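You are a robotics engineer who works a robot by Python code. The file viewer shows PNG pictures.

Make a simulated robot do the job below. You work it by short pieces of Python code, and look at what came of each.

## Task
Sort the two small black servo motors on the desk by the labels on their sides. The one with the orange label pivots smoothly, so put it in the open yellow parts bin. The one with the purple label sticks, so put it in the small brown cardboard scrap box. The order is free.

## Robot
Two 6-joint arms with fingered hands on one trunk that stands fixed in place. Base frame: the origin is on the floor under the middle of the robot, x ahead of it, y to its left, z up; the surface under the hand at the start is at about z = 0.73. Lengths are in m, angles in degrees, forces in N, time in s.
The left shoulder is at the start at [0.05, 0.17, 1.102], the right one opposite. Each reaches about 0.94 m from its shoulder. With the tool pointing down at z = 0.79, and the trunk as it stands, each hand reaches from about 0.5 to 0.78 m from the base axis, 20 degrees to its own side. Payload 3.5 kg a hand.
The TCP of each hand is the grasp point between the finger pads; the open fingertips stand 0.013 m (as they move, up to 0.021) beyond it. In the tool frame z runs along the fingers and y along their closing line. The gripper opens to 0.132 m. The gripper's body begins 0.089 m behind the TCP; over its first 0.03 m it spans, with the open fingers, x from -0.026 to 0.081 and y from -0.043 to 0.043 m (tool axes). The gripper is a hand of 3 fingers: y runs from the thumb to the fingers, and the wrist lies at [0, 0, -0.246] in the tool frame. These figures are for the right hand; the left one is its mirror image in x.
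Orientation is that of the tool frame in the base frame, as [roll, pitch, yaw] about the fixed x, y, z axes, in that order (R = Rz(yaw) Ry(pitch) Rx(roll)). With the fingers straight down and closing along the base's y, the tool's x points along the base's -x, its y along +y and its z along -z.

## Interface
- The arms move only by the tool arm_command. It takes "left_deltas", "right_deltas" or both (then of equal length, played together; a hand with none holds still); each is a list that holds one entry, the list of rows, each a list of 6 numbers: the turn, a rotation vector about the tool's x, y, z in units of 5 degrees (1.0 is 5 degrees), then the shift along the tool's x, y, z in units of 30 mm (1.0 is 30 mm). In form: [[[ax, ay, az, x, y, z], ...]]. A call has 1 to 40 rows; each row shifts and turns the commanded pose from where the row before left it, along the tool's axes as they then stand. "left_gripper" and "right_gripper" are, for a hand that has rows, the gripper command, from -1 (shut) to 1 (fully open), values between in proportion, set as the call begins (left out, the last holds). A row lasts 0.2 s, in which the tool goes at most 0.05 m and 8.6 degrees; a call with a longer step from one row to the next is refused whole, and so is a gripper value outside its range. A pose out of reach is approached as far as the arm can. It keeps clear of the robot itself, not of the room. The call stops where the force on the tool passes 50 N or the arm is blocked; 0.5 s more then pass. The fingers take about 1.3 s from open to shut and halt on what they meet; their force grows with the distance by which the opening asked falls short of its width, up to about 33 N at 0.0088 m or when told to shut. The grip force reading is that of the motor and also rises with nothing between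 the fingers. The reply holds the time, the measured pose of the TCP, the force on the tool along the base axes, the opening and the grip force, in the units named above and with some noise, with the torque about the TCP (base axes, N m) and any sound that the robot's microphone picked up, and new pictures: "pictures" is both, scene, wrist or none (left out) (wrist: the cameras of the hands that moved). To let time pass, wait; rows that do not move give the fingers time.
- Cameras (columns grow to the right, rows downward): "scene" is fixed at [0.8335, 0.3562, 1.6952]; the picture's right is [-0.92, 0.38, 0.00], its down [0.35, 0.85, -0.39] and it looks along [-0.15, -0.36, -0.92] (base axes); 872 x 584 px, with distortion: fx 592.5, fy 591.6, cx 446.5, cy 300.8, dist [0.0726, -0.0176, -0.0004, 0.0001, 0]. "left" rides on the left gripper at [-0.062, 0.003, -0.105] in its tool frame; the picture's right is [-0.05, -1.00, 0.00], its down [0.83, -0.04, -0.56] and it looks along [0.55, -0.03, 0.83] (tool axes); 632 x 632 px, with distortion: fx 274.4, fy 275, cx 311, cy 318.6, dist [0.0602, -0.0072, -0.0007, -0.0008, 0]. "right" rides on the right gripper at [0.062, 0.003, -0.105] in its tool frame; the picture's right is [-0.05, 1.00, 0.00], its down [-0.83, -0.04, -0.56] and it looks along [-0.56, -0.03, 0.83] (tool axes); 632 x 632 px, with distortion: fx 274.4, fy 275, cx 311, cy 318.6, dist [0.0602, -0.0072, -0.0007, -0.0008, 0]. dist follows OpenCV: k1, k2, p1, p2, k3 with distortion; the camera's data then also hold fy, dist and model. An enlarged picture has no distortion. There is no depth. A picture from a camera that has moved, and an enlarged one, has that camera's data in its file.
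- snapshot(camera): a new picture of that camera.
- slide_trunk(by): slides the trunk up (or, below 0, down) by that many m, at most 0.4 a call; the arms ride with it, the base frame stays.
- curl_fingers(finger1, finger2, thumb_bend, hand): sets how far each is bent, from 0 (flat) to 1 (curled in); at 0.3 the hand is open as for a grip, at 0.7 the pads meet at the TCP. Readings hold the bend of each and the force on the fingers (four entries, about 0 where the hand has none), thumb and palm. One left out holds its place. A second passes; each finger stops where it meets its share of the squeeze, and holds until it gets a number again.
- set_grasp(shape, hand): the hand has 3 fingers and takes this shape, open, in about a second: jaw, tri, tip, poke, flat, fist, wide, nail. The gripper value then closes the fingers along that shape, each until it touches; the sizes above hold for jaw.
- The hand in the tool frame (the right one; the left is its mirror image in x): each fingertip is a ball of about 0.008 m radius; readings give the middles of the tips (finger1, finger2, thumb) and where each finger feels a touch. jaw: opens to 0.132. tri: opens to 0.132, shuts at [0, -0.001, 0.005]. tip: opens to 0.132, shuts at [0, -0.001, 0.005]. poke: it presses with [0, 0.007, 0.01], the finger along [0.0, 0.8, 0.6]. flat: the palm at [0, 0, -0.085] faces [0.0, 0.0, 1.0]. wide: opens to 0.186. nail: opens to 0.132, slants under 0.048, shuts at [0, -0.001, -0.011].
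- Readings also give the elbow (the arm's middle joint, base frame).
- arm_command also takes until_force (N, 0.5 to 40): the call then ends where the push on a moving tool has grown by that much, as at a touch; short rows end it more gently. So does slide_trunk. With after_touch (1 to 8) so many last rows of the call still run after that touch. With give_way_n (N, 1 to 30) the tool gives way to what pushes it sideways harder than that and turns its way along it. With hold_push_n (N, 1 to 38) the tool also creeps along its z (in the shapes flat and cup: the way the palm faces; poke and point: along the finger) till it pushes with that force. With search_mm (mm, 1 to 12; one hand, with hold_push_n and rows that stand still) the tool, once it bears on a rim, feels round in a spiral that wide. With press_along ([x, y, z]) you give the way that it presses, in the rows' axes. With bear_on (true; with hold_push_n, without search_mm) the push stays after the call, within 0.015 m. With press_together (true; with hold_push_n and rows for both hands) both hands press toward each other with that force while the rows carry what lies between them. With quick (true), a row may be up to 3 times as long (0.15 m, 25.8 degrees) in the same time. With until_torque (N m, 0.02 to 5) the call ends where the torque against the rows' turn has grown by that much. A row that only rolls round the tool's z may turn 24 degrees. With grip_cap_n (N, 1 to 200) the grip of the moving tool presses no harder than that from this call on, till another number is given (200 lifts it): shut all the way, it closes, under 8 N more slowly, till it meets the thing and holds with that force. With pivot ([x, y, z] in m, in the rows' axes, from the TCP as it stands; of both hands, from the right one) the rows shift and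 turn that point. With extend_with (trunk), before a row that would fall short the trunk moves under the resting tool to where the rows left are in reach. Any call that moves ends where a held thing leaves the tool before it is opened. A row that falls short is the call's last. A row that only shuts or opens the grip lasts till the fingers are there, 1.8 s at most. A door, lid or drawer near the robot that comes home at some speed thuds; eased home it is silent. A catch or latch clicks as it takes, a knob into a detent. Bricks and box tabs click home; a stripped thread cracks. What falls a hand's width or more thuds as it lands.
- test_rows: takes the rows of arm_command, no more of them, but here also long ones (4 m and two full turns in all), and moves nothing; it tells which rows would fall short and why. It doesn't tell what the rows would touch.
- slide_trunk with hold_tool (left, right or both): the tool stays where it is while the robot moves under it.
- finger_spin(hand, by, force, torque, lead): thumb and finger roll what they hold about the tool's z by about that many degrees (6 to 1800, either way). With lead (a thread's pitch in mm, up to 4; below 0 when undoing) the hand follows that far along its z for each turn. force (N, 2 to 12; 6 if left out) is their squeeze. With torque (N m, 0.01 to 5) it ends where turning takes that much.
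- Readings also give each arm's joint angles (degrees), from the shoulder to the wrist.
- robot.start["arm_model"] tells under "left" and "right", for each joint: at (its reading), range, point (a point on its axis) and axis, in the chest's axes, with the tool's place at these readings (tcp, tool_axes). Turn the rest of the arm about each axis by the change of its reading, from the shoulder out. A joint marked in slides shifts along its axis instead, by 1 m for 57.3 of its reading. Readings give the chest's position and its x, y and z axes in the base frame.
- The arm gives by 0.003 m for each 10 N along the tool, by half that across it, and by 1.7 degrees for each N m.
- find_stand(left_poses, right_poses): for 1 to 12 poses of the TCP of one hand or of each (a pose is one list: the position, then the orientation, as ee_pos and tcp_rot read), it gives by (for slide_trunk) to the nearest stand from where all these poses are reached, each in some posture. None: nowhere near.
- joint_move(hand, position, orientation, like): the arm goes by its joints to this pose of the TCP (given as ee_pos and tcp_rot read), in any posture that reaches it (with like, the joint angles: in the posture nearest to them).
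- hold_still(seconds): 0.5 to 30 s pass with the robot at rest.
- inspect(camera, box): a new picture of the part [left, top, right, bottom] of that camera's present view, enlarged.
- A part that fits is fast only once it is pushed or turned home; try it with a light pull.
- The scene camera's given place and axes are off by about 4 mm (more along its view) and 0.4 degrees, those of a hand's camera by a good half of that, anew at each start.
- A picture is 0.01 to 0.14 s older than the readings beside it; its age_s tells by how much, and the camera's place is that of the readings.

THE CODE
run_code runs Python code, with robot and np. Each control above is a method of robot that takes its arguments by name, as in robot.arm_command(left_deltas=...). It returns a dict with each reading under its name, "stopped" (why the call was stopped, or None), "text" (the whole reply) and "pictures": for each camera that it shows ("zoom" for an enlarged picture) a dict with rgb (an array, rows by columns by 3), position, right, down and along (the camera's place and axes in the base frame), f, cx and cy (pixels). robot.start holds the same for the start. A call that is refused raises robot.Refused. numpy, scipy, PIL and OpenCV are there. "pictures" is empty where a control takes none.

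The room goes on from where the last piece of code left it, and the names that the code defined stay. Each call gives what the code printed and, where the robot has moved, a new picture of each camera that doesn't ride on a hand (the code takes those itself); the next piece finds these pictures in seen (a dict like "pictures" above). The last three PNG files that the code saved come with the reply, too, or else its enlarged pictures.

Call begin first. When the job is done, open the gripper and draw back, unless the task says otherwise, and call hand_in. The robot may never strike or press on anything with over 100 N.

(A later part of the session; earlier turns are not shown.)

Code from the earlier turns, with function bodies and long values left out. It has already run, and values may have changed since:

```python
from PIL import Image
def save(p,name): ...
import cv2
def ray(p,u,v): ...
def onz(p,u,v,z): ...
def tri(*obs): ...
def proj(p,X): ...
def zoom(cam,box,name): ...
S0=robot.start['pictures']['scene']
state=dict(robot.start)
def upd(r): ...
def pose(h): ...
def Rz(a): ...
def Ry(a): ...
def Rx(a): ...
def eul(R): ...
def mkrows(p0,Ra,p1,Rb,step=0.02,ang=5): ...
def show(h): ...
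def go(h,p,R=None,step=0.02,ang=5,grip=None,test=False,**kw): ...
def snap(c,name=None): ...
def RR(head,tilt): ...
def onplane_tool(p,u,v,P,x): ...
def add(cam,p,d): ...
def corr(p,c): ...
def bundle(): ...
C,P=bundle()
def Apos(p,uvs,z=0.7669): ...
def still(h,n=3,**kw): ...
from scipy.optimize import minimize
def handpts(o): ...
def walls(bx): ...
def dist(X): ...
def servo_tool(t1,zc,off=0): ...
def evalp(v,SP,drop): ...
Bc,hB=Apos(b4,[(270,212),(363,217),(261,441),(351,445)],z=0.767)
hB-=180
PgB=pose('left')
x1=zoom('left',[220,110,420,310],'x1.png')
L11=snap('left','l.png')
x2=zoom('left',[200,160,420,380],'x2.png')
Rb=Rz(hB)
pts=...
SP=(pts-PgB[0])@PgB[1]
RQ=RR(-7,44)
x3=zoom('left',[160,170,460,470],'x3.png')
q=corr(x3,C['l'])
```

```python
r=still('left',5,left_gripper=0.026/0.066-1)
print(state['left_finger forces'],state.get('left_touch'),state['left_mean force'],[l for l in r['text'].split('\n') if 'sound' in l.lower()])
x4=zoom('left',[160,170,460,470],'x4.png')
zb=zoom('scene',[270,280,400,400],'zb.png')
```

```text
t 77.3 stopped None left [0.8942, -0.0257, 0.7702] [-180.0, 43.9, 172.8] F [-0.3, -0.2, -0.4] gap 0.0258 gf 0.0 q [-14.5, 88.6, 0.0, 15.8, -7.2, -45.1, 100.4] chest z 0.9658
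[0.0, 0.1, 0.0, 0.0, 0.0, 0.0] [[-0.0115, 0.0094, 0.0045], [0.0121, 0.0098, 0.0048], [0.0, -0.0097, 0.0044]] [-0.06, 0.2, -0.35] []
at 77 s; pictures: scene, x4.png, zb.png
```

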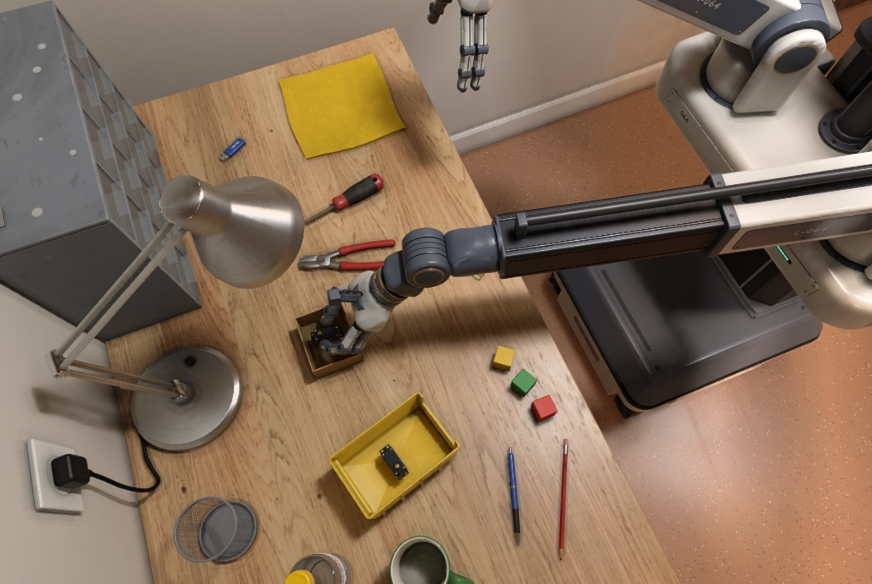

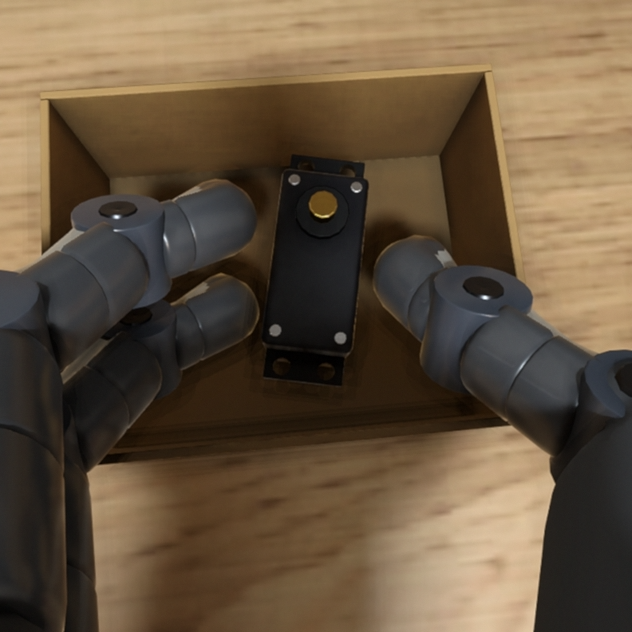

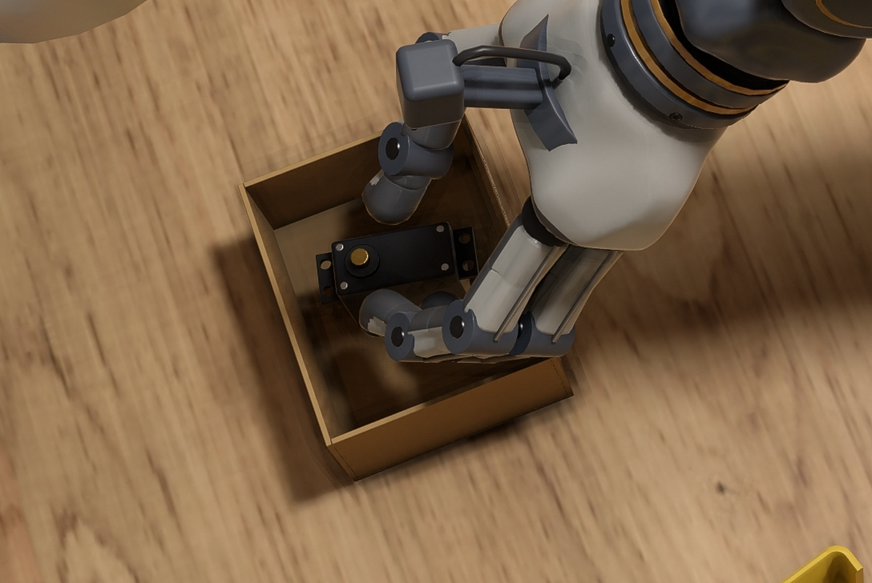

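```python
r=go('left',[0.8935,-0.0257,0.82],step=0.005,until_force=3)
r=go('left',[0.79,-0.005,0.88],step=0.015)
r=go('left',[0.70,0.10,0.96],RR(0,55),step=0.02,grip=1)
LF=snap('left','l.png')
r=go('left',[0.60,0.24,1.0],RR(0,15),step=0.02)
r=upd(robot.hold_still(seconds=2.0))
SF=snap('scene')
zf=zoom('scene',[270,230,510,530],'zf.png')
d=np.abs(cv2.GaussianBlur(SF['rgb'],(3,3),0).astype(int)-cv2.GaussianBlur(S0['rgb'],(3,3),0).astype(int)).max(2)
Image.fromarray(np.clip(d*3,0,255).astype('uint8')).save('d.png')
```

```text
t 79.9 stopped None left [0.8943, -0.0252, 0.8196] [-180.0, 43.9, 172.8] F [-0.6, -0.5, -0.2] gap 0.0258 gf 0.1 q [-14.5, 92.6, 0.0, 15.8, -6.7, -49.1, 99.7] chest z 0.9658
t 82.2 stopped None left [0.7887, -0.006, 0.8813] [-180.0, 43.9, 172.8] F [0.3, 0.1, 0.0] gap 0.0258 gf 0.0 q [-15.2, 99.0, 0.0, 10.1, -6.8, -55.5, 99.7] chest z 0.9658
t 84.9 stopped None left [0.6996, 0.1005, 0.9592] [-179.7, 54.5, -179.5] F [-0.4, -1.2, 0.3] gap 0.1308 gf 0.0 q [-8.8, 106.7, 0.0, 3.1, -9.0, -52.8, 100.9] chest z 0.9658
t 87.2 stopped None left [0.6014, 0.2399, 1.0011] [179.9, 15.5, 179.8] F [-0.1, 0.0, -1.2] gap 0.1308 gf 0.1 q [8.2, 119.1, 0.0, 8.1, 2.2, -103.8, 82.4] chest z 0.9658
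at 89 s; pictures: scene, l.png, zf.png, d.png
```

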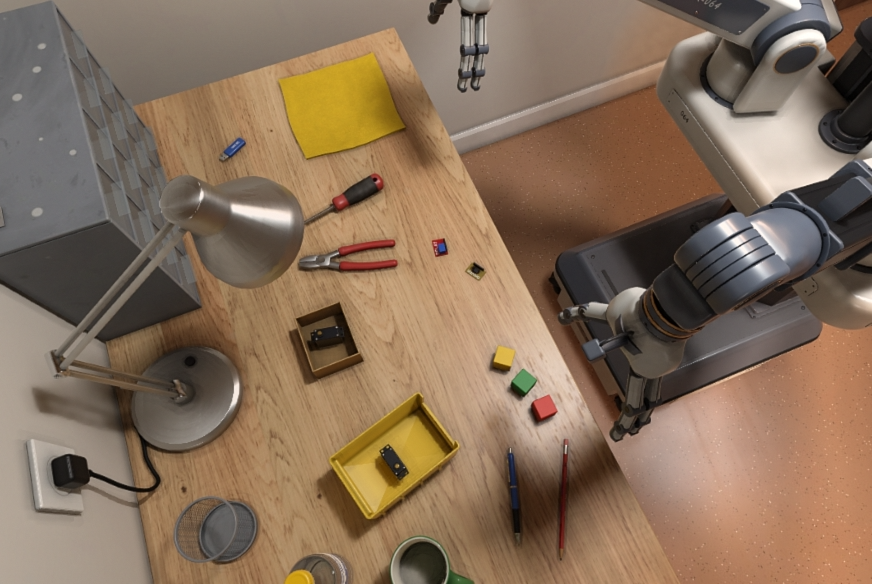

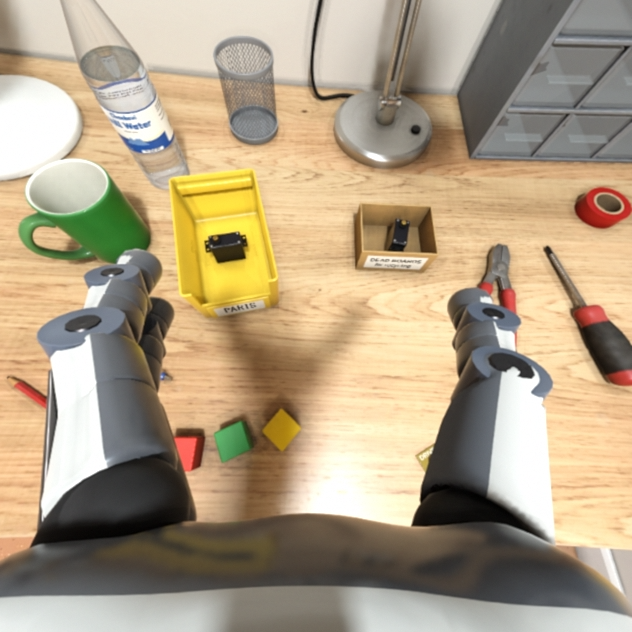

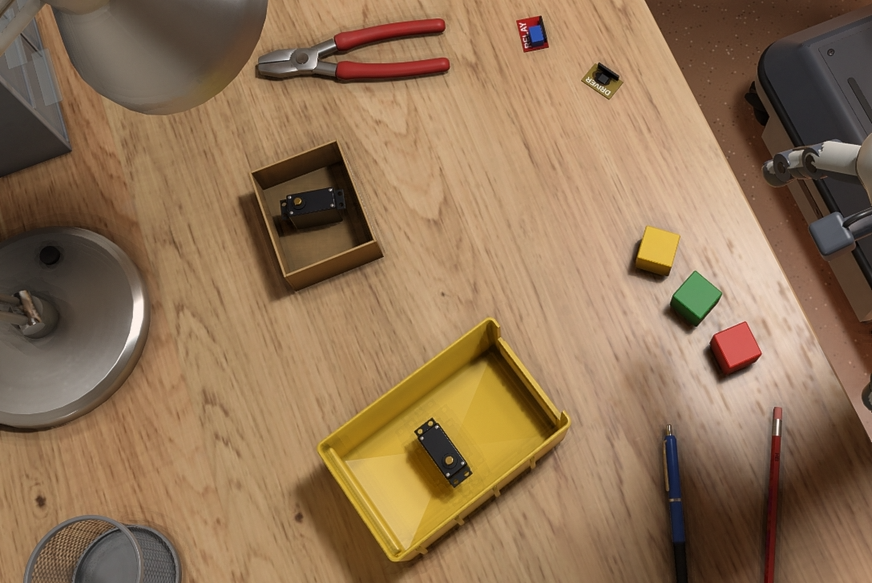

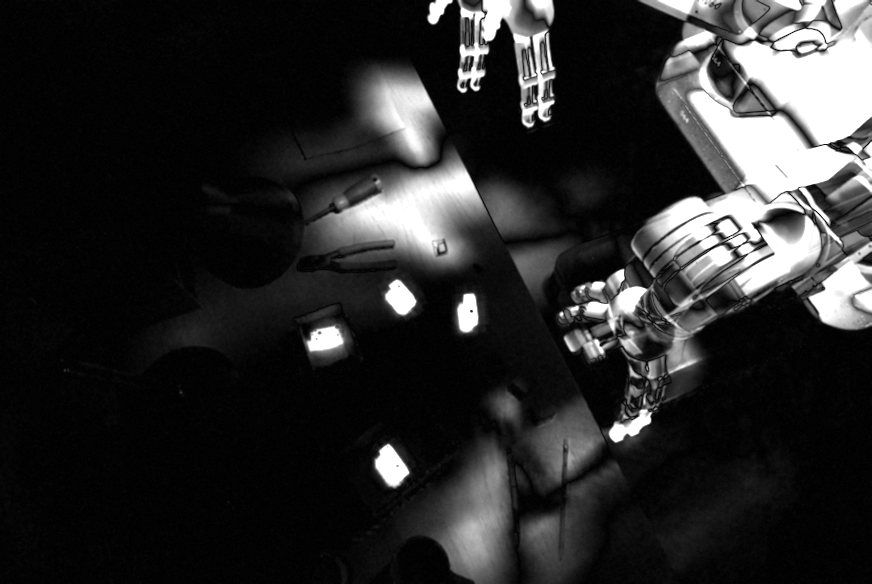

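Request:
hand_in()

```text
Handed in.
```

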